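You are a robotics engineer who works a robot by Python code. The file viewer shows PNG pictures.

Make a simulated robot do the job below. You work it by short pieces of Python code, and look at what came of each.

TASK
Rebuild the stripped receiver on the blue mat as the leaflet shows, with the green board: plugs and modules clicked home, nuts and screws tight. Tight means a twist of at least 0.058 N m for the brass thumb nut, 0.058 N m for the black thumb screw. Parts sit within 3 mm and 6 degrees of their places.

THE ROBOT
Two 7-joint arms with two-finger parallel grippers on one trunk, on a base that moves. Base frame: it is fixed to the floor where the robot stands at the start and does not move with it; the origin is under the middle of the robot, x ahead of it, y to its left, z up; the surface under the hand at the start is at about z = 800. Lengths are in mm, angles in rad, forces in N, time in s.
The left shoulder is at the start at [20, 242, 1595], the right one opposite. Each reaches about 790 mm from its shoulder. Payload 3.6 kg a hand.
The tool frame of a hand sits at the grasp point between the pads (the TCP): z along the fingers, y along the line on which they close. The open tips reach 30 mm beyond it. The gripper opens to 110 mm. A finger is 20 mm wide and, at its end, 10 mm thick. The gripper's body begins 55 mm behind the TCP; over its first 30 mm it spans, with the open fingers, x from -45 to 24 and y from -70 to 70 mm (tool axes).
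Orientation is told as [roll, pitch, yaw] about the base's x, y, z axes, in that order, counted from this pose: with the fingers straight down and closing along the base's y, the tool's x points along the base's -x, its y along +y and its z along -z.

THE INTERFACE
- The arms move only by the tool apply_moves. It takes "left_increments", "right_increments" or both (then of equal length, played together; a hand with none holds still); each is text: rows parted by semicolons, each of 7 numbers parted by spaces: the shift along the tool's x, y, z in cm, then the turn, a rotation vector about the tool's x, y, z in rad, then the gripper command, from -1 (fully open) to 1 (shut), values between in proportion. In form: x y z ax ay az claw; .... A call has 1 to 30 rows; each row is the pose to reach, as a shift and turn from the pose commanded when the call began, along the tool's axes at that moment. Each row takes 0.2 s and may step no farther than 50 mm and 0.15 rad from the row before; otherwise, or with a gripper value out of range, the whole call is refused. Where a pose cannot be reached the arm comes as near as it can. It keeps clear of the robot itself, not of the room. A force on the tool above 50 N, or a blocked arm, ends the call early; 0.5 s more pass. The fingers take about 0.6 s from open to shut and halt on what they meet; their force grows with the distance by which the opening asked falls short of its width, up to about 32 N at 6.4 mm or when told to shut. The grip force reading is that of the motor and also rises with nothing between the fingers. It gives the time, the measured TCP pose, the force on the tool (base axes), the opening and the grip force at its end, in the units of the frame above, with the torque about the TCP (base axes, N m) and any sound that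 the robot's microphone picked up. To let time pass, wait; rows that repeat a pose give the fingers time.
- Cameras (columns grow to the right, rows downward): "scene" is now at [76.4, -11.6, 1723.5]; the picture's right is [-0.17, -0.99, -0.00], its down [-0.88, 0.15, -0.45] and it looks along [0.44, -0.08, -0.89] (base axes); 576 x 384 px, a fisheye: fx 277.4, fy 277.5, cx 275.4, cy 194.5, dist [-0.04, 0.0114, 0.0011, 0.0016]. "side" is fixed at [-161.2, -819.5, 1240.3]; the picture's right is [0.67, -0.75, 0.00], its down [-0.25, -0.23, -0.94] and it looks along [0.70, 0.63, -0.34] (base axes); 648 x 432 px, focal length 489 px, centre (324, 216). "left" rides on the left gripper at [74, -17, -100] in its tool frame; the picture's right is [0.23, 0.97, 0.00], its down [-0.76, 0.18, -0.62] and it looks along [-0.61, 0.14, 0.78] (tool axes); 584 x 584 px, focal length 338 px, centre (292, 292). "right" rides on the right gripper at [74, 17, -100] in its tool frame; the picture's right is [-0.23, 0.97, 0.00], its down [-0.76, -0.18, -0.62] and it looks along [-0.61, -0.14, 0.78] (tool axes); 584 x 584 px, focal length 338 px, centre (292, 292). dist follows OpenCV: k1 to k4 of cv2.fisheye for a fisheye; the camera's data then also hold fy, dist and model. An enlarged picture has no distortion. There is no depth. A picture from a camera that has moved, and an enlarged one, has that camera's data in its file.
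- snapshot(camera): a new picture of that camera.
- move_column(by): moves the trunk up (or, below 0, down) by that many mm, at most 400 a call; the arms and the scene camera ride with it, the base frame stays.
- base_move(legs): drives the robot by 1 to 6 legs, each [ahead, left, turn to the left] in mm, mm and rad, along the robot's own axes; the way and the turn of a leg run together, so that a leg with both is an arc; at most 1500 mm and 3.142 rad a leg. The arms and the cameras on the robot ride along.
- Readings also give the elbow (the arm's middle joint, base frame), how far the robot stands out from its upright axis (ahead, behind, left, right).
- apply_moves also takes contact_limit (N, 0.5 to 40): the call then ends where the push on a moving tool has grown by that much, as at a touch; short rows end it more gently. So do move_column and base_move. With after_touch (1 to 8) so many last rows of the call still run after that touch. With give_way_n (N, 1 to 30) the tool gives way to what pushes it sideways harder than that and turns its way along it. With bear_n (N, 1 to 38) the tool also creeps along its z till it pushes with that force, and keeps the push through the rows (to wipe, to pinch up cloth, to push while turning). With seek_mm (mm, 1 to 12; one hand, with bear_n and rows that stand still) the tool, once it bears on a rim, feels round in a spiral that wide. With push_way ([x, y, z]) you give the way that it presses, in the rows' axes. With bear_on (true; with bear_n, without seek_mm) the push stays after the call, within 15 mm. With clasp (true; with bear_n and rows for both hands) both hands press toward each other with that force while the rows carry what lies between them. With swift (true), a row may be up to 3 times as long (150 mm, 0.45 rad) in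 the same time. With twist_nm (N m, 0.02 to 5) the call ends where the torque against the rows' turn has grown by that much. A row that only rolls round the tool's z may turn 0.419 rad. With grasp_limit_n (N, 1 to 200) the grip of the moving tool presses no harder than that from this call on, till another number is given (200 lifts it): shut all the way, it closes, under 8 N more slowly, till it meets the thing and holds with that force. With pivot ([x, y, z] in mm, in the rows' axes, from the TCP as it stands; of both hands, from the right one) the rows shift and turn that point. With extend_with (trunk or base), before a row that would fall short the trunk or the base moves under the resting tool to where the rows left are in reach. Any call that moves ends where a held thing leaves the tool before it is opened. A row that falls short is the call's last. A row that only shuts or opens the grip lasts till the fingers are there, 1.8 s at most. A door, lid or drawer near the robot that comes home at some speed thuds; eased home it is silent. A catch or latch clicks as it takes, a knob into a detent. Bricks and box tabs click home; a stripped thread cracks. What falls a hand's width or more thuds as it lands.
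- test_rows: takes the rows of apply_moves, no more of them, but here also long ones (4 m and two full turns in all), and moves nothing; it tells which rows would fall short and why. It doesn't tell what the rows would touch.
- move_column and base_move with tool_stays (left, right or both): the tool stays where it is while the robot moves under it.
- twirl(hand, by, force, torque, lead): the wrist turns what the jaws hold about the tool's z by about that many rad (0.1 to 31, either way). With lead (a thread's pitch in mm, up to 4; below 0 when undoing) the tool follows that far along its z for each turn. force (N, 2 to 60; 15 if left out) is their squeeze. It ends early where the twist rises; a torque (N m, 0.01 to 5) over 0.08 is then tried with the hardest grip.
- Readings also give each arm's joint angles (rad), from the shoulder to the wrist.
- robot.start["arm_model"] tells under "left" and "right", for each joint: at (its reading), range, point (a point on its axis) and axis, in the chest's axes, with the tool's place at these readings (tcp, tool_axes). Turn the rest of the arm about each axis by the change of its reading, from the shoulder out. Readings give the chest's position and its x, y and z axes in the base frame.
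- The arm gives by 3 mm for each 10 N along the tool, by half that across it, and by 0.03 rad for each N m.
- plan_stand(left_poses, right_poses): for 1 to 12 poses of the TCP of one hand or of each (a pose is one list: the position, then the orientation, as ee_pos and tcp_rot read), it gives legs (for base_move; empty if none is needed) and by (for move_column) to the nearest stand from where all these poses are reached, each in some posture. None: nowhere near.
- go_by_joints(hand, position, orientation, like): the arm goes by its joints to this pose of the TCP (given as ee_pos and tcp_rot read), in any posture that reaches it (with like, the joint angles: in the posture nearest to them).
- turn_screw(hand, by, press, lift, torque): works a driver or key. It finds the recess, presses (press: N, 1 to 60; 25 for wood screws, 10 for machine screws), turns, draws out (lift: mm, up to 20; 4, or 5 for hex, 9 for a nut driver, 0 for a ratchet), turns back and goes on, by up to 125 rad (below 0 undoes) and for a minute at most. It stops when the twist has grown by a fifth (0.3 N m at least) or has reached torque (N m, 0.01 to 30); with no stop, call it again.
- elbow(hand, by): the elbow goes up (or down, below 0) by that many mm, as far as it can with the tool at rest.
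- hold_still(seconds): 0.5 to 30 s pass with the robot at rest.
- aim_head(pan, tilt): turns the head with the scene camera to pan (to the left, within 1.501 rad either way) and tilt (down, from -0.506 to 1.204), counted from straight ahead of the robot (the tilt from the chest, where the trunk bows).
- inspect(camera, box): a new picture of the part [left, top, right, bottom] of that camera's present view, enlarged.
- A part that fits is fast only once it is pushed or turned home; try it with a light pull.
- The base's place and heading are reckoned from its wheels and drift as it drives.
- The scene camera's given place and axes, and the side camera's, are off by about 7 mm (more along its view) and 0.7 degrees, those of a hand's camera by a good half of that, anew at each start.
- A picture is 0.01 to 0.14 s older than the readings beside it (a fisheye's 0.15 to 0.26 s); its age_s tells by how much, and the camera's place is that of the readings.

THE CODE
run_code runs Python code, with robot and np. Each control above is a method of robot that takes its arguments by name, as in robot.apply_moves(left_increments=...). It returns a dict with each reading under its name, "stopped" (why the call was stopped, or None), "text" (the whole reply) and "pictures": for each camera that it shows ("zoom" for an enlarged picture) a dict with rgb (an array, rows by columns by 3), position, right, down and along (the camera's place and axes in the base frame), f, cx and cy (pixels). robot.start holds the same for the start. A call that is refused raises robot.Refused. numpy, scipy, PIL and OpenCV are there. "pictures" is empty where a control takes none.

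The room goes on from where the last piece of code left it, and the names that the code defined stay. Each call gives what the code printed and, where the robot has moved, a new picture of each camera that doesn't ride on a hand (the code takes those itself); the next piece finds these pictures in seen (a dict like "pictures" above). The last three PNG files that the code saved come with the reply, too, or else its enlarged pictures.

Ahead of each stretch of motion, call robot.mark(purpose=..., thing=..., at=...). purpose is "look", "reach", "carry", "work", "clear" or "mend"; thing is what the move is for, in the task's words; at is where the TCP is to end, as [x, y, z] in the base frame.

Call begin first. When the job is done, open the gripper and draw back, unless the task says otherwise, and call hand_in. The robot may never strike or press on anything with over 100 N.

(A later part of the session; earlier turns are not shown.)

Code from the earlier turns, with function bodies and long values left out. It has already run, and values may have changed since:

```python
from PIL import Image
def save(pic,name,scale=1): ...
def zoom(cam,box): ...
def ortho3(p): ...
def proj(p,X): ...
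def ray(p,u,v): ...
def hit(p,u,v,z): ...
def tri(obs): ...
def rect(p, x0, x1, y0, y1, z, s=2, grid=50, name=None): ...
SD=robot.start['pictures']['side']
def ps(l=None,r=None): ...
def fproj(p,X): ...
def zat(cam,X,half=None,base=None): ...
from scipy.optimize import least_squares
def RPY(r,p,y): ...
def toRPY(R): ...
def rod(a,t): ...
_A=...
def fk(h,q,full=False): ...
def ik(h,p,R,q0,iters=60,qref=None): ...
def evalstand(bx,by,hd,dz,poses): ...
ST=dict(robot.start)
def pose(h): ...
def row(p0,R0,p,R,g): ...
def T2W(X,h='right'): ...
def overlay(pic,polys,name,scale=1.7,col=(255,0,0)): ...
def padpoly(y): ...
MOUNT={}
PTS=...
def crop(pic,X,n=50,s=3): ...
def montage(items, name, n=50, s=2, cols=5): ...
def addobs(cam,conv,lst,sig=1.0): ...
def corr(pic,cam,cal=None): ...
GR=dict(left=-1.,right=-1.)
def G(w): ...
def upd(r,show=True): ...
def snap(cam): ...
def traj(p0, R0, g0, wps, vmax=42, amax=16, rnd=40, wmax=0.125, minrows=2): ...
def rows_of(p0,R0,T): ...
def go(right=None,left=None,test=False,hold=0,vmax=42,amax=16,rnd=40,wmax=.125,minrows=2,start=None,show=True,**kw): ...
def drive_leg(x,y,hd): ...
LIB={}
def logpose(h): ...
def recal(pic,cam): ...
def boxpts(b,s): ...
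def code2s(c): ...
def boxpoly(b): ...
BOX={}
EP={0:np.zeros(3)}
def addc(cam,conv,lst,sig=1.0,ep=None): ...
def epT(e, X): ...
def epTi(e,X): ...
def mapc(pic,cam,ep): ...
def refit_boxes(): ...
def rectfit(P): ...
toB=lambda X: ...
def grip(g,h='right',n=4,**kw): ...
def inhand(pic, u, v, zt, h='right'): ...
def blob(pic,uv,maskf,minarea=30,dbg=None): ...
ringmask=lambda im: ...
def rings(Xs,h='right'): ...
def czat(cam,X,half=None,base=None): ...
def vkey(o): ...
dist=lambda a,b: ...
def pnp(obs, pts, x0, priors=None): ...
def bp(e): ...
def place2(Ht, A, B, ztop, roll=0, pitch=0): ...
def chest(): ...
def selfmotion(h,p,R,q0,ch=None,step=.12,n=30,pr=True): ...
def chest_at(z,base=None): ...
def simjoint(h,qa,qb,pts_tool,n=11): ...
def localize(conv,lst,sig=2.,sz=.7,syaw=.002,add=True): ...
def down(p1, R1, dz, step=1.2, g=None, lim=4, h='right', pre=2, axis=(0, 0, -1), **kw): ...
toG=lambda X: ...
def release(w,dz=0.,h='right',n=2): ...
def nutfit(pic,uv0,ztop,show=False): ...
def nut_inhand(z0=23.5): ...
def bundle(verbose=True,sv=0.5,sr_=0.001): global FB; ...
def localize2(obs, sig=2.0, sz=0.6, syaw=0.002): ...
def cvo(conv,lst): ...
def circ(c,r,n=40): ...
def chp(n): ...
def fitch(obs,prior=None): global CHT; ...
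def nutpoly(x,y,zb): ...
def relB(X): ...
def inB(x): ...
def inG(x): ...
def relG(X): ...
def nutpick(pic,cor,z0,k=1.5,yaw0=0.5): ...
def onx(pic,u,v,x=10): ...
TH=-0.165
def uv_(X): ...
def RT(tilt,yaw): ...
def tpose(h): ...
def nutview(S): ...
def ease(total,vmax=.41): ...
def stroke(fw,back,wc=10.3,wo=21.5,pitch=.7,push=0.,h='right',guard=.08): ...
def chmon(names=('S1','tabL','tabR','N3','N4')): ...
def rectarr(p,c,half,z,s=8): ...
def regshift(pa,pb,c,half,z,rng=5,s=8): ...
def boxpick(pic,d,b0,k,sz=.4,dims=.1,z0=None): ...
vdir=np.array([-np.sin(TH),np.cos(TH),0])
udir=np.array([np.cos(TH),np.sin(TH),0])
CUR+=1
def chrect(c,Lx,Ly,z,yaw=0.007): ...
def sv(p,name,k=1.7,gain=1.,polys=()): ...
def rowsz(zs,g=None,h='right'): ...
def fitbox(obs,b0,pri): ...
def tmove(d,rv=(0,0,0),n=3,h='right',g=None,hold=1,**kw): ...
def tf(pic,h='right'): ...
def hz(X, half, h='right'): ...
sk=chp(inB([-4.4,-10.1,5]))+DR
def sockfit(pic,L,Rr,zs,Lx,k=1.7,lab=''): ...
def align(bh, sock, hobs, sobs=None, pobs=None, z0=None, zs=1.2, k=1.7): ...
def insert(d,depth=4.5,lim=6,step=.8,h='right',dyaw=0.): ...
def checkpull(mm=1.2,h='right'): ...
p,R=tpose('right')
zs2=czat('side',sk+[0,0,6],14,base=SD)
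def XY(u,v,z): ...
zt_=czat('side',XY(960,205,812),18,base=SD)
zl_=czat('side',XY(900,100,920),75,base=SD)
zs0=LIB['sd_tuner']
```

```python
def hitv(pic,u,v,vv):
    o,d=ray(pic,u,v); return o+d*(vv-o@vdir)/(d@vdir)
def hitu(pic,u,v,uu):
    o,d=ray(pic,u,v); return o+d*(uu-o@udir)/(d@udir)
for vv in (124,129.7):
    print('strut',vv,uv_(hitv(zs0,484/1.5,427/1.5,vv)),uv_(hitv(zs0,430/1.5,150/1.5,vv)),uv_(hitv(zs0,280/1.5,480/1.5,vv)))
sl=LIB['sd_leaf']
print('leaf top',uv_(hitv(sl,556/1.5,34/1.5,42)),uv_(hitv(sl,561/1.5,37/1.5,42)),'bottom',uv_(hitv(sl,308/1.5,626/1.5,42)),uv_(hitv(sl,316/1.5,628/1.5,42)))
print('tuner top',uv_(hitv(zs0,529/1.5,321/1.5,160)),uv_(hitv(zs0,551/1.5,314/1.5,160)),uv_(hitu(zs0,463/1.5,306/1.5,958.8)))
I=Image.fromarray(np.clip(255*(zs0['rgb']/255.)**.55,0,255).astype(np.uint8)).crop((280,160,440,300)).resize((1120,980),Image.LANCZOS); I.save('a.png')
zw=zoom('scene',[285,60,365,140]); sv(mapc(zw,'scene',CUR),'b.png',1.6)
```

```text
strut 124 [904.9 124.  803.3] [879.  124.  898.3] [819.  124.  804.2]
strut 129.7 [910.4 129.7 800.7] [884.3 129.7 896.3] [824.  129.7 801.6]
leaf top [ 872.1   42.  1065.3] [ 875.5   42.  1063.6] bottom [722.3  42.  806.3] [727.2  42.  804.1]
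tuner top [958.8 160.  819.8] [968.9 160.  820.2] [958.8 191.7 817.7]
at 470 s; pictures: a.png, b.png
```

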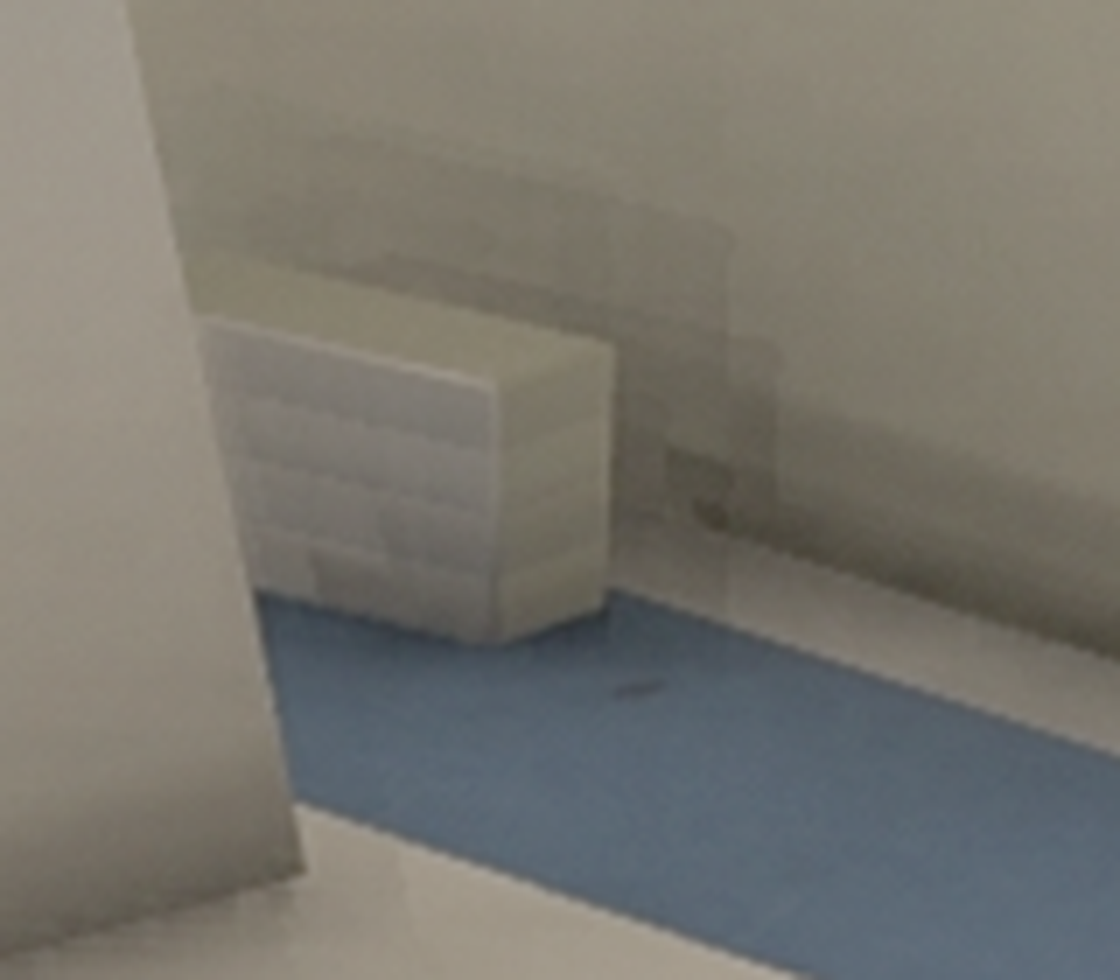

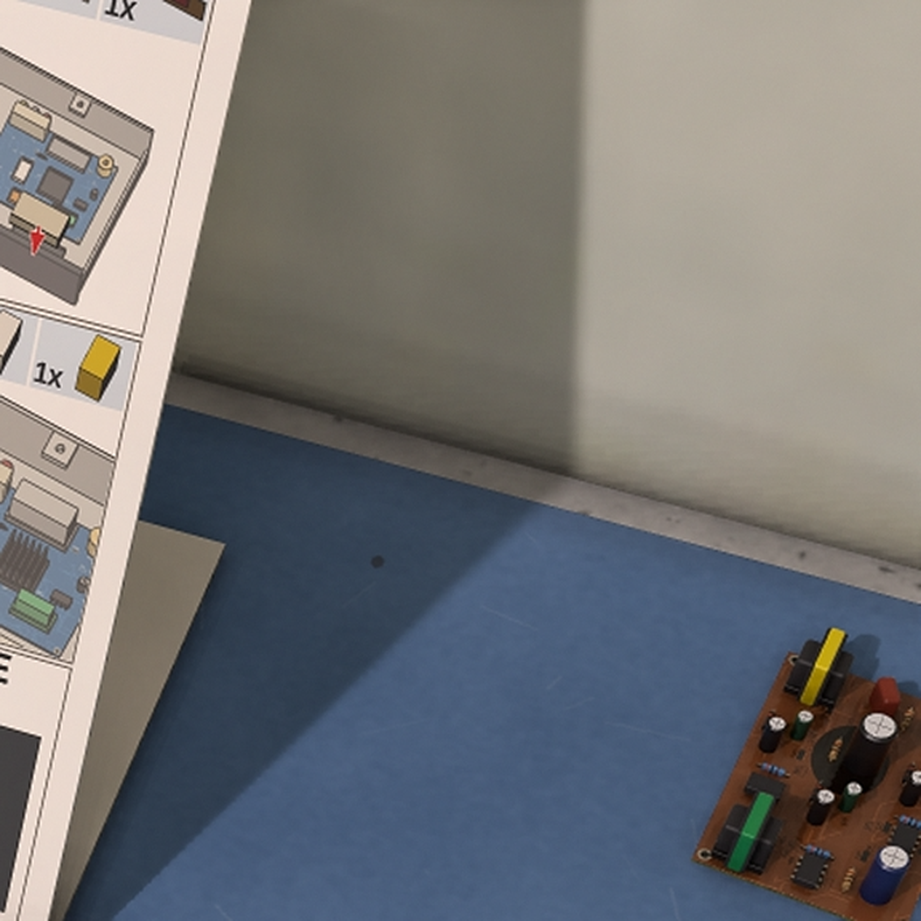

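```python
def tres(b):
    bb=np.array([b[0],b[1],b[2],13.6,35,800.9,b[3]])
    r=[proj(zs0,boxpts(bb,code2s(c)))-uv for c,uv in {'FRB':(350.7,252.1),'BRB':(366.9,246.1),'FRT':(350.7,215.4),'BRT':(367.6,209.3)}.items()]
    e=[]
    for (c1,c2,uv) in [('FRT','FLT',(309,205.3)),('FRB','FLB',(316.9,244.6)),('BRT','BLT',(312.9,196.4))]:
        a=proj(zs0,boxpts(bb,code2s(c1)));c=proj(zs0,boxpts(bb,code2s(c2))); d=(c-a)/np.linalg.norm(c-a); e.append(d[0]*(uv[1]-a[1])-d[1]*(uv[0]-a[0]))
    return np.r_[np.concatenate(r),e]
s=least_squares(tres,np.r_[XY(961,179,0)[:2],0.05,820]); print(s.x,s.fun.round(1),uv_(np.r_[s.x[:2],0]),s.x[2]-TH)
BOX['tuner']=np.array([s.x[0],s.x[1],s.x[2],13.6,35,800.9,s.x[3]]); print([(c,uv_(boxpts(BOX['tuner'],code2s(c)))) for c in('FRB','BRB','FLB','BLB')])
def boxgrid(x0,x1,y0,y1,z0,z1,st=6):
    g=np.stack(np.meshgrid(*[np.linspace(a,b_,max(2,int((b_-a)/st)+1)) for a,b_ in((x0,x1),(y0,y1),(z0,z1))],indexing='ij'),-1).reshape(-1,3)
    m=(np.isclose(g[:,0],x0)|np.isclose(g[:,0],x1)).astype(int)+(np.isclose(g[:,1],y0)|np.isclose(g[:,1],y1))+(np.isclose(g[:,2],z0)|np.isclose(g[:,2],z1))
    return g[m>=1]
def cyl(r,z0,z1,st=10): return np.array([[r*np.cos(a),r*np.sin(a),z] for a in np.arange(0,6.28,.26) for z in np.arange(z0,z1+1,st)])
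_cam=(MOUNT['right'][1]@boxgrid(-24,24,-24,24,-30,2,8).T).T+MOUNT['right'][0]
def handpts(w):
    f=[boxgrid(-10,10,w/2,w/2+10,1,30,5),boxgrid(-10,10,w/2,w/2+15,-55,1,5)]; f=np.vstack(f); f=np.vstack([f,f*[1,-1,1]])
    return {'finger':f,'body':np.vstack([boxgrid(-24,24,-56,56,-88,-55),boxgrid(-45,-24,-28,28,-88,-55)]),'cam':_cam,'wrist':np.vstack([cyl(42,-140,-88),cyl(55,-245,-140)])}
WALL=991.;SV=125.;SU=906.
def clear(P):   # P in (u,v,z)
    u,v,z=P.T; out={}
    out['wall']=(WALL-u).min()
    out['table']=(z-np.where((u<918)&(v>40),804,801)).min()
    e=(u-(SU-0.273*(z-803)))*0.965; dv=np.maximum(np.abs(v-SV-1.5)-1.5,0)
    out['strut']=np.where(e>0,np.hypot(e,dv),np.where(v>SV,np.maximum(e,-(v-SV)),dv)).min()
    n=(u-(727+0.571*(z-804)))*0.868; dv=42-v; top=(z-1065)
    out['leaf']=np.where((n>0),np.hypot(n,np.maximum(dv,0)),np.hypot(np.maximum(dv,0),np.maximum(-n-5,0))).min()
    return out
def Ruv(tilt,psi,roll):  # tool axes in (u,v,z): z heads along +v turned by psi to +u, camera side up
    zt=np.array([np.sin(tilt)*np.sin(psi),np.sin(tilt)*np.cos(psi),-np.cos(tilt)]); xt=np.array([np.cos(tilt)*np.sin(psi),np.cos(tilt)*np.cos(psi),np.sin(tilt)])
    return np.c_[xt,np.cross(zt,xt),zt]@rod([0,0,1],roll)
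def evalp(tip,tilt,psi,roll,w,HP=None):
    R=Ruv(tilt,psi,roll); p=tip-30*R[:,2]; HP=HP or handpts(w); o={}
    for n_,P in HP.items():
        for k_,c in clear(P@R.T+p).items():
            if k_ not in o or c<o[k_][0]: o[k_]=(round(float(c),1),n_)
    return o
HP=handpts(30); Tn=np.array([962.,172,0])
for tilt in (.5,.6,.7,.8,.9,1.0,1.1,1.2):
    best=[]
    for psi in np.arange(0.1,0.9,.05):
        zt0=801+3+10*np.sin(tilt); o=evalp(Tn+[0,0,zt0],tilt,psi,0,30,HP); best.append((min(o['wall'][0],o['strut'][0],o['leaf'][0]),round(psi,2),o))
    print(tilt,max(best,key=lambda x:x[0]))
```

```text
[975.76   16.312  -0.003 820.108] [-0.5  0.3 -0.3  0.1  0.6 -0.1  0.1  0.   0.  -0.4  0.1] [959.8 176.4   0. ] 0.1618525033492823
[('FRB', array([955.9, 158. , 800.9])), ('BRB', array([969.4, 160.2, 800.9])), ('FLB', array([950.3, 192.5, 800.9])), ('BLB', array([963.7, 194.7, 800.9]))]
0.5 (-22.8, np.float64(0.85), {'wall': (-22.8, 'cam'), 'table': (3.0, 'finger'), 'strut': (-12.8, 'wrist'), 'leaf': (0.0, 'wrist')})
0.6 (-15.3, np.float64(0.65), {'wall': (-15.3, 'cam'), 'table': (3.0, 'finger'), 'strut': (-14.9, 'body'), 'leaf': (0.0, 'wrist')})
0.7 (-9.9, np.float64(0.5), {'wall': (-9.9, 'cam'), 'table': (3.0, 'finger'), 'strut': (-9.7, 'body'), 'leaf': (0.0, 'wrist')})
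0.8 (-6.1, np.float64(0.4), {'wall': (-6.1, 'cam'), 'table': (3.0, 'finger'), 'strut': (-4.9, 'body'), 'leaf': (9.1, 'wrist')})
0.9 (-4.5, np.float64(0.4), {'wall': (-2.5, 'body'), 'table': (3.0, 'finger'), 'strut': (-4.5, 'body'), 'leaf': (20.9, 'wrist')})
1.0 (-3.5, np.float64(0.35), {'wall': (-3.5, 'body'), 'table': (3.0, 'finger'), 'strut': (-2.1, 'body'), 'leaf': (41.1, 'wrist')})
1.1 (-2.1, np.float64(0.35), {'wall': (-1.4, 'body'), 'table': (3.0, 'finger'), 'strut': (-2.1, 'body'), 'leaf': (51.8, 'wrist')})
1.2 (0.0, np.float64(0.35), {'wall': (0.6, 'body'), 'table': (-1.8, 'body'), 'strut': (0.0, 'body'), 'leaf': (61.8, 'wrist')})
at 470 s; pictures: none, as the robot has not moved
```

```python
from scipy.optimize import differential_evolution, minimize
TB=BOX['tuner']; TBuv=np.array([*uv_(np.r_[TB[:2],0])[:2],TB[2]-TH,13.6,35,800.9,820.1])
def tunerpts(b):
    return (rod([0,0,1],b[2])@boxgrid(-b[3]/2,b[3]/2,-b[4]/2,b[4]/2,b[5],b[6],1.5).T).T+[b[0],b[1],0]
TP=tunerpts(TBuv)
def pinch(x,w,HP,TP=TP,pr=False):
    tilt,psi,roll,tu,tv,tz=x; R=Ruv(tilt,psi,roll); tip=np.array([tu,tv,tz]); p=tip-30*R[:,2]
    o={}
    for n_,P in HP.items():
        for k_,c in clear(P@R.T+p).items():
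            if k_ not in o or c<o[k_][0]: o[k_]=(round(float(c),2),n_)
    T=(TP-p)@R; m=(np.abs(T[:,0])<=10)&(T[:,2]<=30)
    if not m.any(): return o,-10,-10,-10
    gap=w/2-np.abs(T[(np.abs(T[:,0])<=11)&(T[:,2]<=32),1]).max()
    # overlap of the pads with the rear (BR) vertical edge
    E=np.array([boxpts(TBuv,code2s('BRB'))+[0,0,z] for z in np.arange(0,19.3,.5)]); E=(E-p)@R
    ov=np.minimum(30-E[:,2],10-np.abs(E[:,0])); ov=np.sort(ov)[-4]
    return o,gap,ov,0
res_={}
for ovr in (5,7):
  for rmax in (0.01,.3,.5):
    w=34; HP=handpts(w)
    def cost(x):
        o,gap,ov,_=pinch(x,w,HP); c=min(o['wall'][0],o['strut'][0],o['leaf'][0]-10,o['table'][0]+2,gap+3)
        return -c+3*max(0,ovr-ov)
    s=differential_evolution(cost,[(.6,1.4),(0,.8),(-rmax,rmax),(950,972),(160,182),(808,826)],seed=1,popsize=8,maxiter=35,polish=False)
    res_[ovr,rmax]=s.x; print(ovr,rmax,s.x.round(2),round(-s.fun,1),pinch(s.x,w,HP))
```

```text
5 0.01 [  1.24   0.33  -0.   957.11 171.07 821.34] 4.3 ({'wall': (4.5, 'body'), 'table': (2.47, 'body'), 'strut': (4.37, 'body'), 'leaf': (61.84, 'wrist')}, np.float64(1.9353004286976923), np.float64(4.9895922605156855), 0)
5 0.3 [  1.18   0.33  -0.1  957.42 169.78 817.67] 4.0 ({'wall': (4.81, 'body'), 'table': (2.01, 'body'), 'strut': (4.34, 'body'), 'leaf': (59.35, 'wrist')}, np.float64(2.695464436613939), np.float64(5.096069731388642), 0)
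5 0.5 [  1.17   0.32  -0.13 956.96 170.29 818.97] 4.7 ({'wall': (4.69, 'body'), 'table': (3.24, 'body'), 'strut': (4.92, 'body'), 'leaf': (59.49, 'wrist')}, np.float64(2.3934554371125802), np.float64(5.050040486332705), 0)
7 0.01 [  1.22   0.31  -0.01 955.8  172.51 818.57] 3.4 ({'wall': (3.57, 'body'), 'table': (1.62, 'body'), 'strut': (3.69, 'body'), 'leaf': (63.17, 'wrist')}, np.float64(0.39454101016863774), np.float64(7.08495364343748), 0)
7 0.3 [  1.15   0.3   -0.12 956.39 170.88 814.9 ] 3.8 ({'wall': (3.79, 'body'), 'table': (1.84, 'finger'), 'strut': (3.94, 'body'), 'leaf': (60.22, 'wrist')}, np.float64(1.3142519127773973), np.float64(7.177080552240998), 0)
7 0.5 [  1.17   0.3   -0.11 956.15 171.62 816.48] 3.9 ({'wall': (3.96, 'body'), 'table': (1.92, 'body'), 'strut': (4.14, 'body'), 'leaf': (61.26, 'wrist')}, np.float64(1.0667096268691125), np.float64(7.170311686181989), 0)
at 470 s; pictures: none, as the robot has not moved
```

```python
Ruvw=rod([0,0,1],TH)
def pinchpose(x,back=0.,up=0.):
    R=Ruvw@Ruv(*x[:3]); tip=Ruvw@np.array(x[3:6]); return tip-(30+back)*R[:,2]+[0,0,up],R
xp=res_[7,.5]; pp,Rp=pinchpose(xp); print(pp,toRPY(Rp))
print(robot.plan_stand(right_poses=[[*map(float,pp),*map(float,toRPY(Rp))]])['text'])
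print(robot.start['chest position'],robot.start['chest axes'],robot.start['stands out'],robot.start['trunk travel left (down, up)'])
sd=mapc(snap('side'),'side',0); sv(sd,'a.png',1.7)
bx=np.array([168.3,-149.5,0])
def onaxis(u,v):
    o,d=ray(sd,u,v); t=((bx-o)[:2]@d[:2])/(d[:2]@d[:2]); X=o+t*d; return round(np.linalg.norm((X-bx)[:2])),round(X[2])
for nm,u,v in [('belly R',255,130),('belly R2',240,205),('belly R3',228,245),('belly bottom',200,265),('neck R',173,295),('neck L',110,290),('ring R',186,305),('ring L',103,330),('col R',205,345),('col L',92,375),('low R',235,405),('low L',82,420)]: print(nm,onaxis(u,v))
```

```text
[958.961 -12.396 828.293] [ 0.26   1.151 -1.754]
legs: []
by: -400.0
[1.7, 0.1, 1594.7] [[1.0, 0.0, -0.0012], [0.0, 1.0, 0.0002], [0.0012, -0.0002, 1.0]] [409.0, 271.0, 301.0, 576.0] [-708.0, 55.0]
belly R (189, 1109)
belly R2 (160, 992)
belly R3 (137, 923)
belly bottom (90, 890)
neck R (43, 840)
neck L (49, 870)
ring R (61, 819)
ring L (69, 804)
col R (85, 736)
col L (97, 731)
low R (127, 602)
low L (124, 656)
at 470 s; pictures: scene, side, a.png
```

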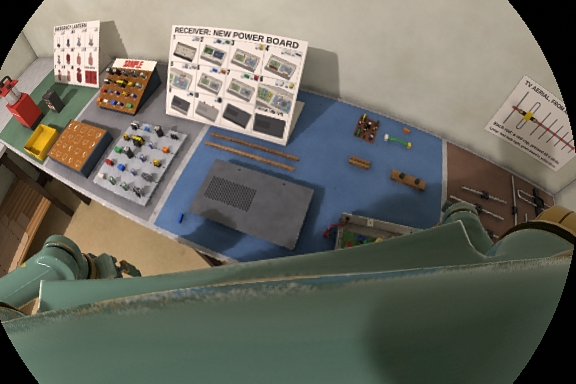

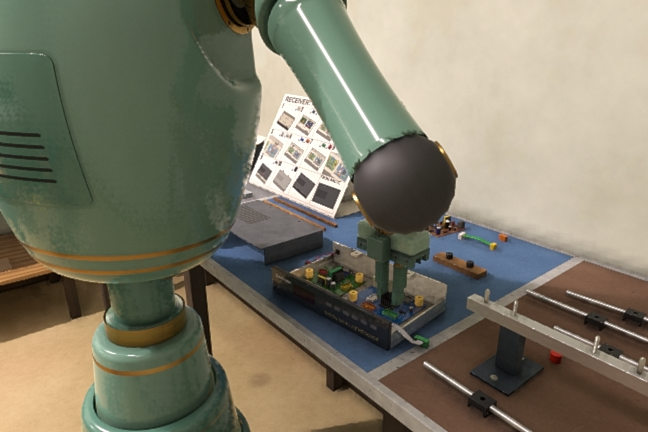

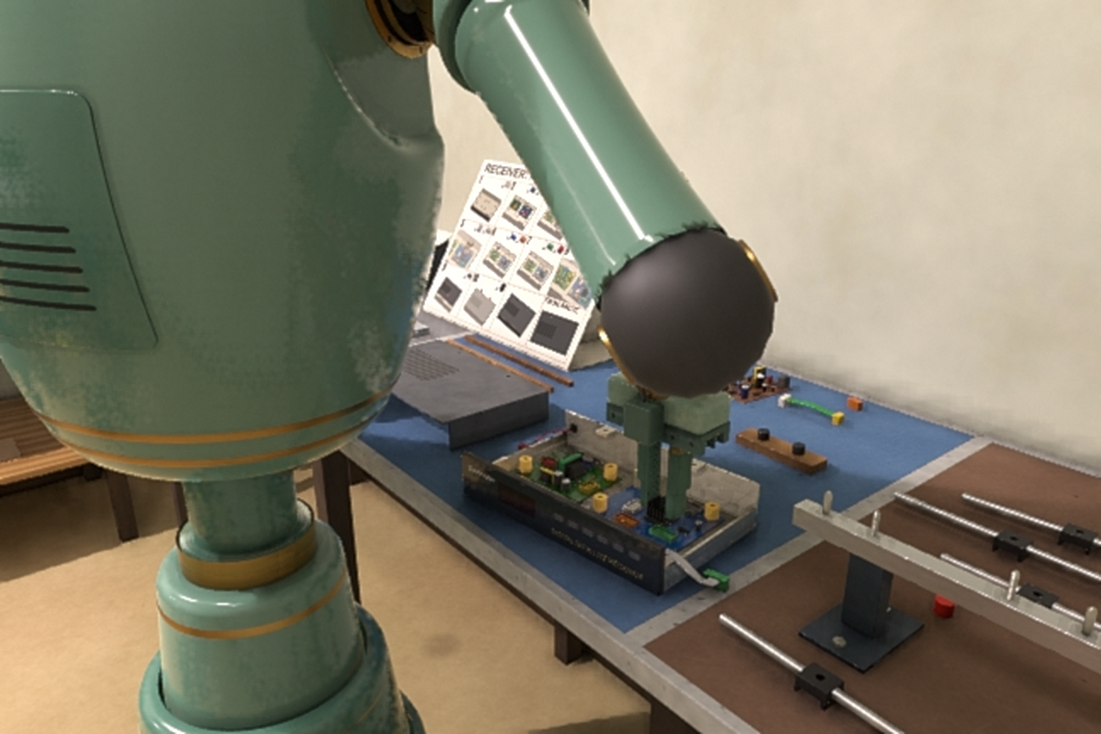

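```python
c0,A0=chest(); bx0,by0,bh0=ST['robot x, y, heading']
crel=rod([0,0,1],-bh0)@(c0-[bx0,by0,0]); Arel=rod([0,0,1],-bh0)@A0
def chest_at(u,v,hd,dz=0):
    Rb=rod([0,0,1],hd); return XY(u,v,dz)+Rb@crel,Rb@Arel
def reach(h,p,R,ch,q0):
    c,A=ch; q,e,pts=ik(h,A.T@(p-c),A.T@R,q0,iters=45); rg=_A[h][5]
    return q,e,np.minimum(q-rg[:,0],rg[:,1]-q).min(),pts@A.T+c
q0=np.array([0.6,0.7,-0.3,1.0,1.2,-1.7,0.])
for u in (200,230,255):
  for hd in (0.9,1.1,1.3):
    for v in (-220,-160,-100,-40):
        ch=chest_at(u,v,hd); sh=ch[0]+ch[1]@np.array([19.5,-241.3,0]); wr=pp-190*Rp[:,2]; d=np.linalg.norm(wr-sh)
        if d<592:
            q,e,m,pts=reach('right',pp,Rp,ch,q0); print(u,v,hd,'d %.0f e %.1f m %.2f'%(d,e,m),q.round(2),'elbow',uv_(pts[3]))
```

```text
230 -40 1.1 d 589 e 0.0 m 0.59 [ 0.08  0.77 -0.    0.63 -0.68  0.81 -2.37] elbow [ 685.6 -110.1 1080.7]
230 -100 1.3 d 588 e 0.0 m 0.60 [ 0.21  1.08 -1.27  0.64 -1.67 -0.96  0.68] elbow [ 735.2  -82.8 1135.7]
230 -40 1.3 d 584 e 0.0 m 0.65 [ 0.01  1.12 -1.17  0.69 -1.59 -1.08  0.69] elbow [ 739.   -53.9 1144. ]
255 -40 0.9 d 585 e 0.0 m 0.64 [ 0.32  0.69 -0.27  0.68 -0.75  0.69 -2.28] elbow [ 692.7 -137.7 1072.8]
255 -100 1.1 d 579 e 0.0 m 0.72 [ 0.53  1.   -1.44  0.75 -1.81 -0.76  0.52] elbow [ 756.9 -125.9 1134.4]
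255 -40 1.1 d 571 e 0.0 m 0.81 [ 0.34  1.1  -1.32  0.85 -1.78 -0.85  0.51] elbow [ 762.3 -105.5 1145.6]
255 -160 1.3 d 580 e 0.0 m 0.71 [ 0.32  1.07 -1.27  0.74 -1.67 -0.79  0.5 ] elbow [ 760.4 -123.  1137.7]
255 -100 1.3 d 570 e 0.0 m 0.82 [ 0.1   1.14 -1.14  0.85 -1.59 -0.9   0.48] elbow [ 769.3  -99.3 1151.4]
255 -40 1.3 d 566 e 0.0 m 0.86 [-0.09  1.18 -1.08  0.89 -1.51 -1.05  0.52] elbow [ 771.8  -66.3 1160.6]
at 470 s; pictures: none, as the robot has not moved
```

```python
p,R=tpose('right')
robot.mark(purpose='clear',thing='heat sink',at=[500.,-440.,935.])
release(28,dz=-0.6,n=2)
p,R=tpose('right')
Wp=[(p+[0,0,35],R,None),(p+[20,-5,62],R,G(34)),(np.array([505,-445,935.]),R,None)]
go(right=Wp,test=True,rnd=20); r=go(right=Wp,rnd=20)
zs2=czat('side',sk+[0,0,6],24,base=SD); sv(zs2,'a.png',1.7,1.5)
leg=drive_leg(*XY(250,-90,0)[:2],1.2); print(leg)
```

```text
t 470.8 stop=None
 r p[445.8, -432.8, 859.3] r[0.001, 0.001, 3.082] F[-0.7, 0.1, -0.1] T[0.0, -0.02, -0.02] w27.9 g0.1 q[-0.72  0.67  0.14  2.26  1.09 -1.72 -1.88]
right joints allow a turn about the tool's z of: [2.618, -1.571]
5 rows: every row is in reach
t 472.1 stop=None
 r p[507.6, -444.4, 935.5] r[0.001, -0.001, 3.084] F[0.0, 0.3, -0.2] T[-0.01, 0.06, 0.02] w33.5 g0.2 q[-0.64  0.93  0.3   2.32  1.49 -1.89 -1.69]
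right joints allow a turn about the tool's z of: [4.712, -1.222]
  r cam-pose [ 507.12 -445.08  935.5 ] [ 0.002 -0.     3.082] err [ 2.12 -0.08  0.5 ]
[60.8153364705761, -31.53457198341529, 0.843]
at 472 s; pictures: scene, side, a.png
```

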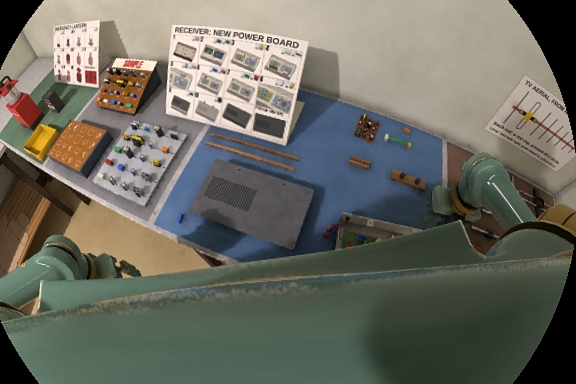

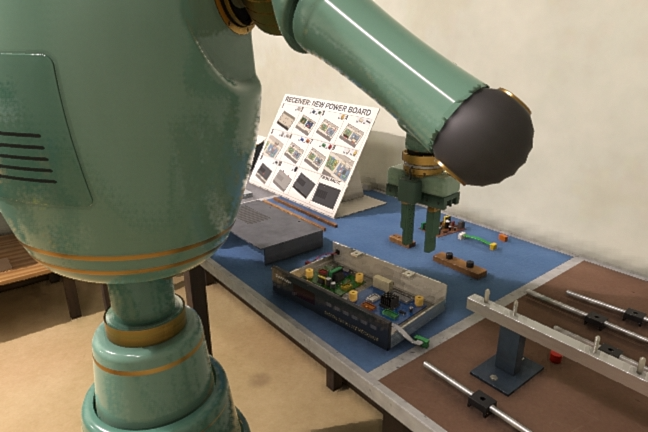

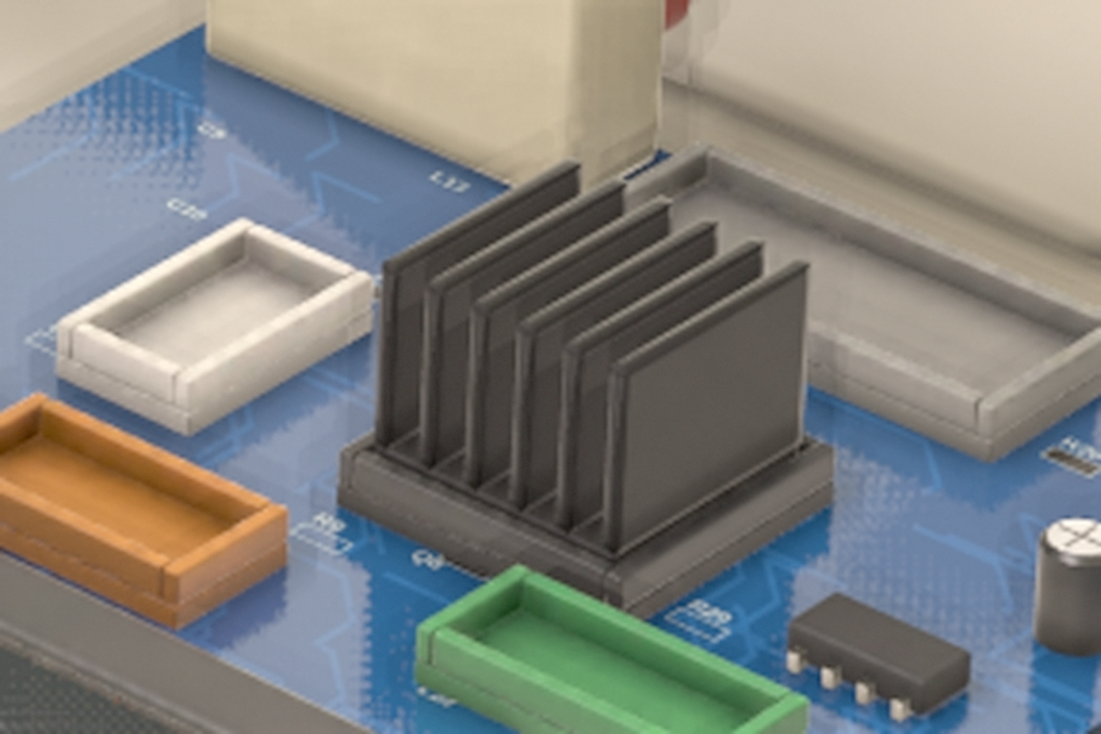

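```python
p,R=tpose('right')
def tbox(x0,x1,y0,y1,z0,z1,p,R):
    return [[p+R@np.array(v_) for v_ in P] for P in boxpoly([(x0+x1)/2,(y0+y1)/2,0,x1-x0,y1-y0,z0,z1])]
zh_=czat('side',p+[0,0,85],90,base=SD)
polys=tbox(-24,24,-56,56,-88,-55,p,R)+tbox(-45,-24,-28,28,-88,-55,p,R)+tbox(-10,10,16.8,26.8,1,30,p,R)
sv(zh_,'a.png',1.8,1.2,polys)
zt_=czat('side',XY(945,160,815),18,base=SD); sv(zt_,'b.png',1.7,1.7,boxpoly(BOX['tuner'])+[[XY(SU,SV,803),XY(SU-.273*100,SV,903)],[XY(WALL,100,800.3),XY(WALL,220,800.3)]])
```

```text
at 472 s; pictures: a.png, b.png
```

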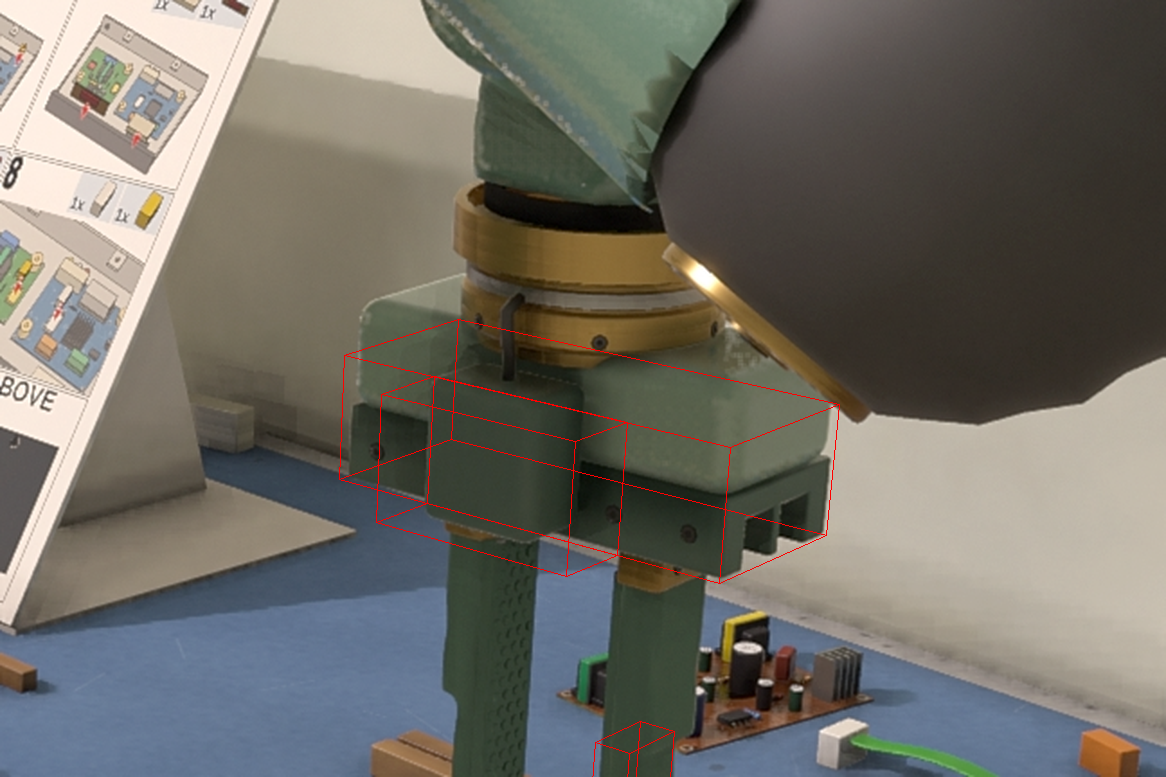

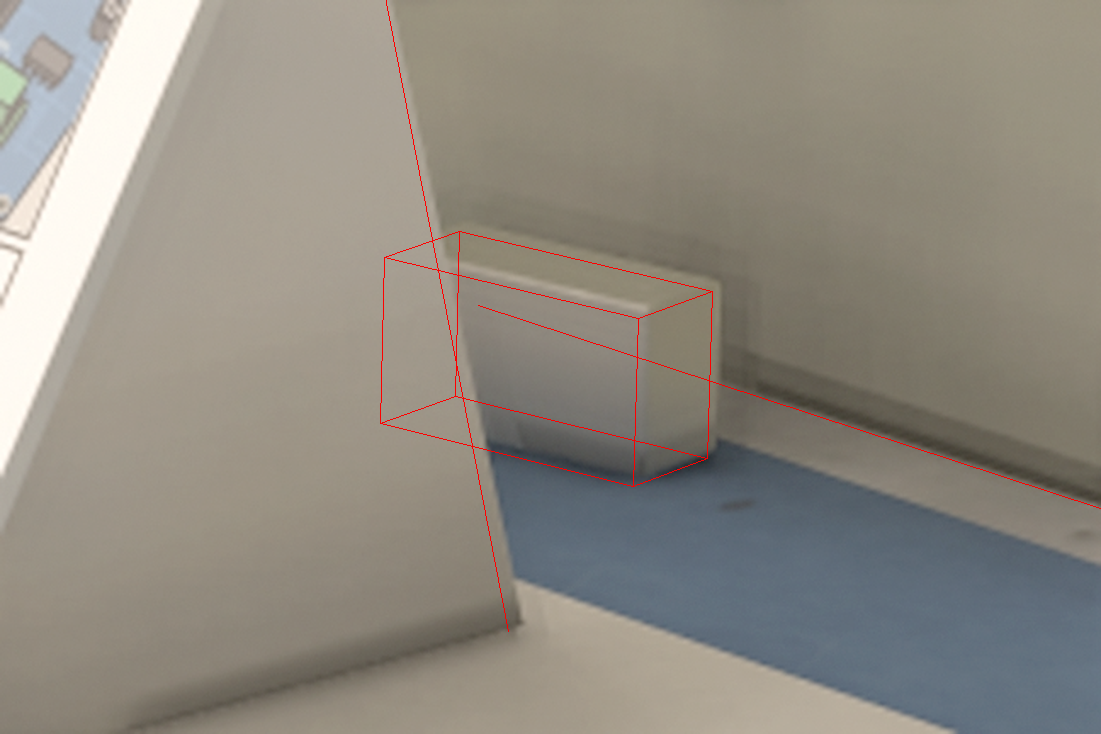

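```python
def handpts(w):
    f=[boxgrid(-10,10,w/2,w/2+10,1,30,5),boxgrid(-10,10,w/2,w/2+15,-55,1,5)]; f=np.vstack(f); f=np.vstack([f,f*[1,-1,1]])
    return {'finger':f,'body':np.vstack([boxgrid(-24,24,-55.5,55.5,-98,-55),boxgrid(-45,-24,-16,16,-92,-56)]),'cam':_cam,'wrist':np.vstack([cyl(36,-140,-98),cyl(52,-245,-140)])}
xpre=np.array([1.12,0.33,-0.1,935,10,872.]); ppre,Rpre=pinchpose(xpre)
robot.mark(purpose='reach',thing='grey tuner module',at=[float(x) for x in ppre])
r=robot.base_move(legs=[leg]); upd(r); CUR+=1; EP[CUR]=np.zeros(3); print(ST['robot x, y, heading'],ST['chest position'],ST['stands out'],uv_(np.r_[ST['robot x, y, heading'][:2],0]))
p,R=tpose('right'); print(uv_(p),toRPY(R),uv_(ppre),toRPY(Rpre),uv_(ST['right_elbow']))
```

```text
t 474.6 stop=None
 r p[681.1, -76.8, 935.5] r[0.001, 0.002, -2.37] F[-0.1, 0.0, -0.7] T[0.0, 0.06, 0.02] w33.5 g0.1 q[-0.65  0.93  0.3   2.32  1.48 -1.89 -1.7 ]
[228.7, -132.3, 1.185] [238.6, -107.1, 1305.2] [304.0, 311.0, 610.0, 574.0] [247.3 -92.9   0. ]
[683.5  37.  935.1] [ 0.    -0.    -2.368] [926.2 -15.5 885.1] [ 0.203  1.11  -1.839] [ 717.3 -250.6 1148.4]
at 475 s; pictures: scene, side
```

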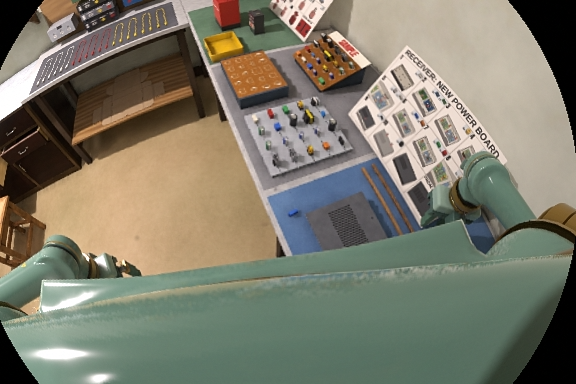

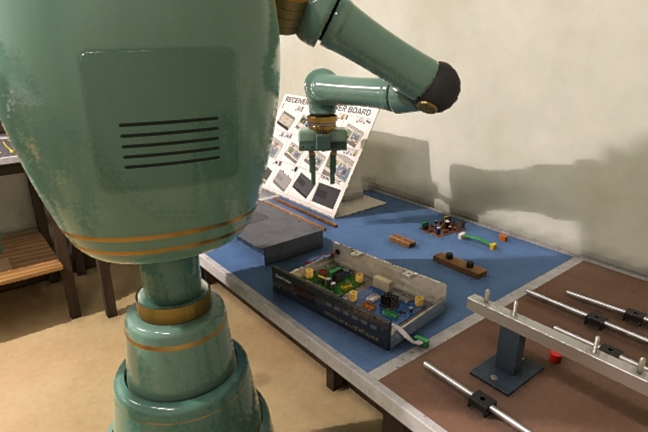

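```python
def pathcheck(Wp,w=34,h='right',**kw):
    p0,R0=tpose(h); n,mk=traj(p0,R0,GR[h],Wp,kw.get('vmax',42),kw.get('amax',16),kw.get('rnd',40),kw.get('wmax',.125),2); T=mk(n); HP=handpts(w)
    q=np.array(ST[h+'_joint angles']); ch=chest(); Ri=Ruvw.T
    for pp_,RR,g in T:
        o={}
        for n_,P in HP.items():
            for k_,c in clear((P@RR.T+pp_)@Ri.T).items():
                if k_ not in o or c<o[k_][0]: o[k_]=(round(float(c)),n_)
        c,A=ch; q,e,pts=ik(h,A.T@(pp_-c),A.T@RR,q,iters=14); pts=pts@A.T+c
        print(uv_(pp_),q.round(2),'e%.0f'%e,'elb',uv_(pts[3]).round(),o)
p,R=tpose('right')
R1=Ruvw@Ruv(0.35,0.55,0); R2=Ruvw@Ruv(0.85,0.42,-.05)
Wp=[(XY(745,-60,935),R1,None),(XY(855,-60,915),R2,None),(ppre,Rpre,None)]
go(right=Wp,test=True); pathcheck(Wp)
go(right=Wp+[(pp,Rp,None)],test=True)
```

```text
12 rows: right hand would fall short: row 7, 8, 9, 10, 11, 12 (row 7: joint 1, 7 at its end (1 is at the shoulder); short by 20.0 mm and 0.105 rad; another posture of the arm reaches the last pose; with extend_with the robot looks for a place from which the rows are in reach)
[688.3  29.4 935.1] [-0.7   0.88  0.35  2.33  1.44 -1.87 -1.76] e0 elb [ 710. -262. 1147.] {'wall': (203, 'cam'), 'table': (101, 'finger'), 'strut': (6, 'cam'), 'leaf': (58, 'finger')}
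[701.1   9.2 935.1] [-0.81  0.76  0.48  2.36  1.34 -1.79 -1.94] e0 elb [ 679. -295. 1144.] {'wall': (196, 'cam'), 'table': (103, 'finger'), 'strut': (32, 'cam'), 'leaf': (57, 'finger')}
[721.9 -23.6 935. ] [-0.94  0.56  0.64  2.37  1.22 -1.61 -2.26] e0 elb [ 624. -337. 1146.] {'wall': (184, 'cam'), 'table': (103, 'finger'), 'strut': (75, 'cam'), 'leaf': (61, 'cam')}
[743.8 -50.2 934.1] [-1.01  0.41  0.75  2.33  1.17 -1.38 -2.58] e0 elb [ 581. -360. 1152.] {'wall': (172, 'cam'), 'table': (101, 'finger'), 'strut': (114, 'cam'), 'leaf': (76, 'finger')}
[768.  -59.9 930.8] [-1.02  0.35  0.8   2.25  1.19 -1.18 -2.85] e0 elb [ 562. -365. 1152.] {'wall': (157, 'cam'), 'table': (98, 'finger'), 'strut': (137, 'cam'), 'leaf': (73, 'finger')}
[793.6 -60.  926.2] [-1.13  0.44  0.78  2.15  1.18 -0.84 -2.98] e7 elb [ 587. -373. 1183.] {'wall': (141, 'cam'), 'table': (94, 'finger'), 'strut': (151, 'finger'), 'leaf': (68, 'finger')}
[819.1 -60.  921.5] [-1.13  0.65  0.73  2.04  1.21 -0.35 -2.98] e181 elb [ 646. -351. 1197.] {'wall': (124, 'cam'), 'table': (91, 'finger'), 'strut': (149, 'finger'), 'leaf': (69, 'finger')}
[844.9 -58.5 916.2] [-1.13  0.73  0.78  1.99  0.54  0.16 -2.64] e353 elb [ 667. -341. 1204.] {'wall': (105, 'body'), 'table': (86, 'finger'), 'strut': (147, 'finger'), 'leaf': (77, 'finger')}
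[872.6 -48.4 907.4] [-1.13  0.82  0.58  1.74  0.24  0.21 -2.48] e120 elb [ 686. -327. 1207.] {'wall': (79, 'body'), 'table': (79, 'finger'), 'strut': (136, 'finger'), 'leaf': (87, 'finger')}
[901.6 -30.9 895.4] [-1.09  0.85  0.46  1.51  0.16  0.41 -2.55] e0 elb [ 694. -317. 1201.] {'wall': (51, 'body'), 'table': (69, 'finger'), 'strut': (118, 'finger'), 'leaf': (91, 'body')}
[919.5 -19.7 887.9] [-0.96  0.88  0.38  1.37  0.11  0.54 -2.6 ] e0 elb [ 701. -300. 1181.] {'wall': (33, 'body'), 'table': (62, 'finger'), 'strut': (109, 'finger'), 'leaf': (93, 'body')}
[926.2 -15.5 885.1] [-0.91  0.88  0.35  1.31  0.09  0.6  -2.62] e0 elb [ 703. -292. 1174.] {'wall': (27, 'body'), 'table': (60, 'finger'), 'strut': (106, 'finger'), 'leaf': (95, 'body')}
16 rows: right hand would fall short: row 7, 8, 9, 10, 11, 12 (row 7: joint 1, 7 at its end (1 is at the shoulder); short by 20.0 mm and 0.105 rad; another posture of the arm reaches the last pose; with extend_with the robot looks for a place from which the rows are in reach)
at 475 s; pictures: scene, side
```

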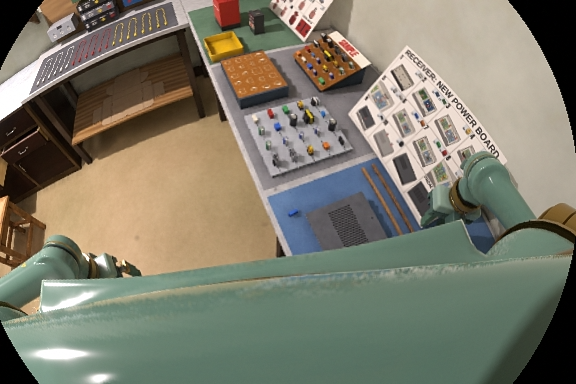

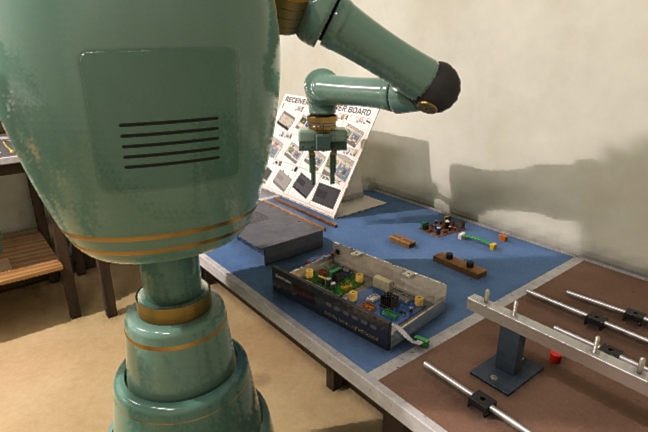

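```python
ch=chest(); qn=np.array(ST['right_joint angles'])
qa,e,m,pts=reach('right',ppre,Rpre,ch,np.array([-0.6,0.9,0.,1.3,0.5,0.6,-2.6])); print(qa,e)
out=selfmotion('right',ppre,Rpre,qa,step=.2,n=14,pr=False)
for q,el,m in out: print(q.round(2),uv_(el).round(),'%.2f'%m)
print('pinch'); qb,e,m,pts=reach('right',pp,Rp,ch,np.array([0.,0.9,0.,.8,0.5,0.8,-2.6])); print(qb,e)
for q,el,m in selfmotion('right',pp,Rp,qb,step=.25,n=12,pr=False): print(q.round(2),uv_(el).round(),'%.2f'%m)
```

```text
[-0.72   0.625  0.631  1.307 -0.835  0.678 -2.048] 1.76282613719401e-13
[-0.98  1.31 -0.2   1.31  1.    0.98 -3.27] [ 772. -224. 1236.] -0.27
[-1.01  1.24 -0.07  1.31  0.91  0.9  -3.21] [ 764. -238. 1230.] -0.21
[-1.02  1.17  0.03  1.31  0.8   0.82 -3.13] [ 754. -252. 1222.] -0.13
[-1.    1.11  0.11  1.31  0.68  0.75 -3.05] [ 743. -264. 1212.] -0.05
[-0.98  1.04  0.18  1.31  0.54  0.7  -2.95] [ 733. -274. 1203.] 0.05
[-0.96  0.99  0.24  1.31  0.4   0.65 -2.85] [ 723. -282. 1194.] 0.15
[-0.94  0.94  0.3   1.31  0.26  0.62 -2.74] [ 713. -288. 1184.] 0.22
[-0.91  0.89  0.35  1.31  0.11  0.6  -2.63] [ 704. -292. 1175.] 0.24
[-0.88  0.84  0.39  1.31 -0.05  0.59 -2.53] [ 695. -295. 1166.] 0.27
[-0.86  0.8   0.44  1.31 -0.2   0.59 -2.42] [ 687. -297. 1156.] 0.30
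[-0.83  0.76  0.48  1.31 -0.36  0.6  -2.32] [ 678. -298. 1147.] 0.33
[-0.79  0.71  0.53  1.31 -0.52  0.61 -2.22] [ 669. -298. 1137.] 0.36
[-0.76  0.67  0.58  1.31 -0.68  0.64 -2.13] [ 660. -296. 1126.] 0.39
[-0.72  0.62  0.63  1.31 -0.84  0.68 -2.05] [ 651. -294. 1115.] 0.43
[-0.68  0.58  0.69  1.31 -0.99  0.73 -1.98] [ 641. -290. 1103.] 0.47
[-0.63  0.53  0.75  1.31 -1.15  0.79 -1.93] [ 631. -283. 1091.] 0.52
[-0.57  0.48  0.81  1.31 -1.3   0.86 -1.89] [ 622. -275. 1078.] 0.58
[-0.52  0.44  0.89  1.31 -1.45  0.94 -1.87] [ 612. -264. 1065.] 0.64
[-0.45  0.39  0.96  1.31 -1.6   1.03 -1.86] [ 604. -251. 1053.] 0.70
[-0.39  0.35  1.04  1.31 -1.73  1.12 -1.87] [ 597. -236. 1042.] 0.76
[-0.32  0.32  1.12  1.31 -1.87  1.22 -1.89] [ 592. -220. 1032.] 0.72
[-0.25  0.29  1.2   1.31 -2.    1.32 -1.93] [ 588. -202. 1024.] 0.69
[-0.18  0.27  1.28  1.31 -2.13  1.41 -1.97] [ 586. -184. 1017.] 0.67
[-0.1   0.25  1.36  1.31 -2.25  1.51 -2.02] [ 585. -165. 1012.] 0.61
[-0.03  0.24  1.44  1.31 -2.38  1.6  -2.08] [ 586. -146. 1008.] 0.49
[ 0.04  0.23  1.52  1.31 -2.5   1.7  -2.15] [ 588. -127. 1007.] 0.36
[ 0.11  0.23  1.6   1.31 -2.63  1.78 -2.22] [ 592. -109. 1007.] 0.23
pinch
[-0.07   0.73   0.138  0.811 -0.671  0.644 -2.281] 2.727941905377691e-13
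[ 0.42  1.1  -1.5   0.81  1.1   0.9  -3.12] [ 765. -100. 1149.] -0.11
[ 0.32  1.1  -1.31  0.81  1.    0.85 -3.08] [ 762. -109. 1144.] -0.08
[ 0.23  1.08 -1.12  0.81  0.88  0.8  -3.04] [ 758. -117. 1139.] -0.03
[ 0.15  1.06 -0.94  0.81  0.75  0.75 -2.98] [ 754. -125. 1133.] 0.02
[ 0.08  1.03 -0.77  0.81  0.61  0.7  -2.91] [ 748. -132. 1126.] 0.09
[ 0.03  0.99 -0.61  0.81  0.45  0.67 -2.84] [ 742. -138. 1119.] 0.17
[-0.01  0.95 -0.46  0.81  0.28  0.64 -2.75] [ 736. -143. 1111.] 0.25
[-0.04  0.91 -0.33  0.81  0.1   0.62 -2.65] [ 729. -146. 1104.] 0.35
[-0.06  0.87 -0.21  0.81 -0.08  0.61 -2.56] [ 722. -149. 1096.] 0.45
[-0.07  0.82 -0.09  0.81 -0.28  0.61 -2.46] [ 714. -150. 1088.] 0.54
[-0.07  0.78  0.03  0.81 -0.47  0.62 -2.37] [ 707. -149. 1080.] 0.64
[-0.07  0.73  0.14  0.81 -0.67  0.64 -2.28] [ 698. -148. 1073.] 0.72
[-0.06  0.68  0.25  0.81 -0.87  0.68 -2.21] [ 690. -144. 1065.] 0.78
[-0.04  0.63  0.37  0.81 -1.07  0.73 -2.15] [ 681. -139. 1057.] 0.78
[-0.01  0.58  0.49  0.81 -1.27  0.79 -2.11] [ 672. -132. 1049.] 0.78
[ 0.03  0.53  0.62  0.81 -1.46  0.86 -2.09] [ 664. -123. 1043.] 0.78
[ 0.07  0.48  0.75  0.81 -1.65  0.93 -2.09] [ 656. -112. 1037.] 0.78
[ 0.12  0.44  0.88  0.81 -1.83  1.01 -2.1 ] [ 649.  -99. 1033.] 0.78
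[ 0.18  0.4   1.01  0.81 -2.01  1.1  -2.14] [ 644.  -84. 1030.] 0.78
[ 0.24  0.37  1.15  0.81 -2.18  1.18 -2.18] [ 640.  -69. 1029.] 0.68
[ 0.31  0.35  1.28  0.81 -2.35  1.26 -2.24] [ 638.  -53. 1031.] 0.51
[ 0.38  0.33  1.42  0.81 -2.52  1.34 -2.3 ] [ 639.  -38. 1034.] 0.34
[ 0.45  0.33  1.56  0.81 -2.69  1.41 -2.37] [ 641.  -23. 1039.] 0.18
at 475 s; pictures: none, as the robot has not moved
```

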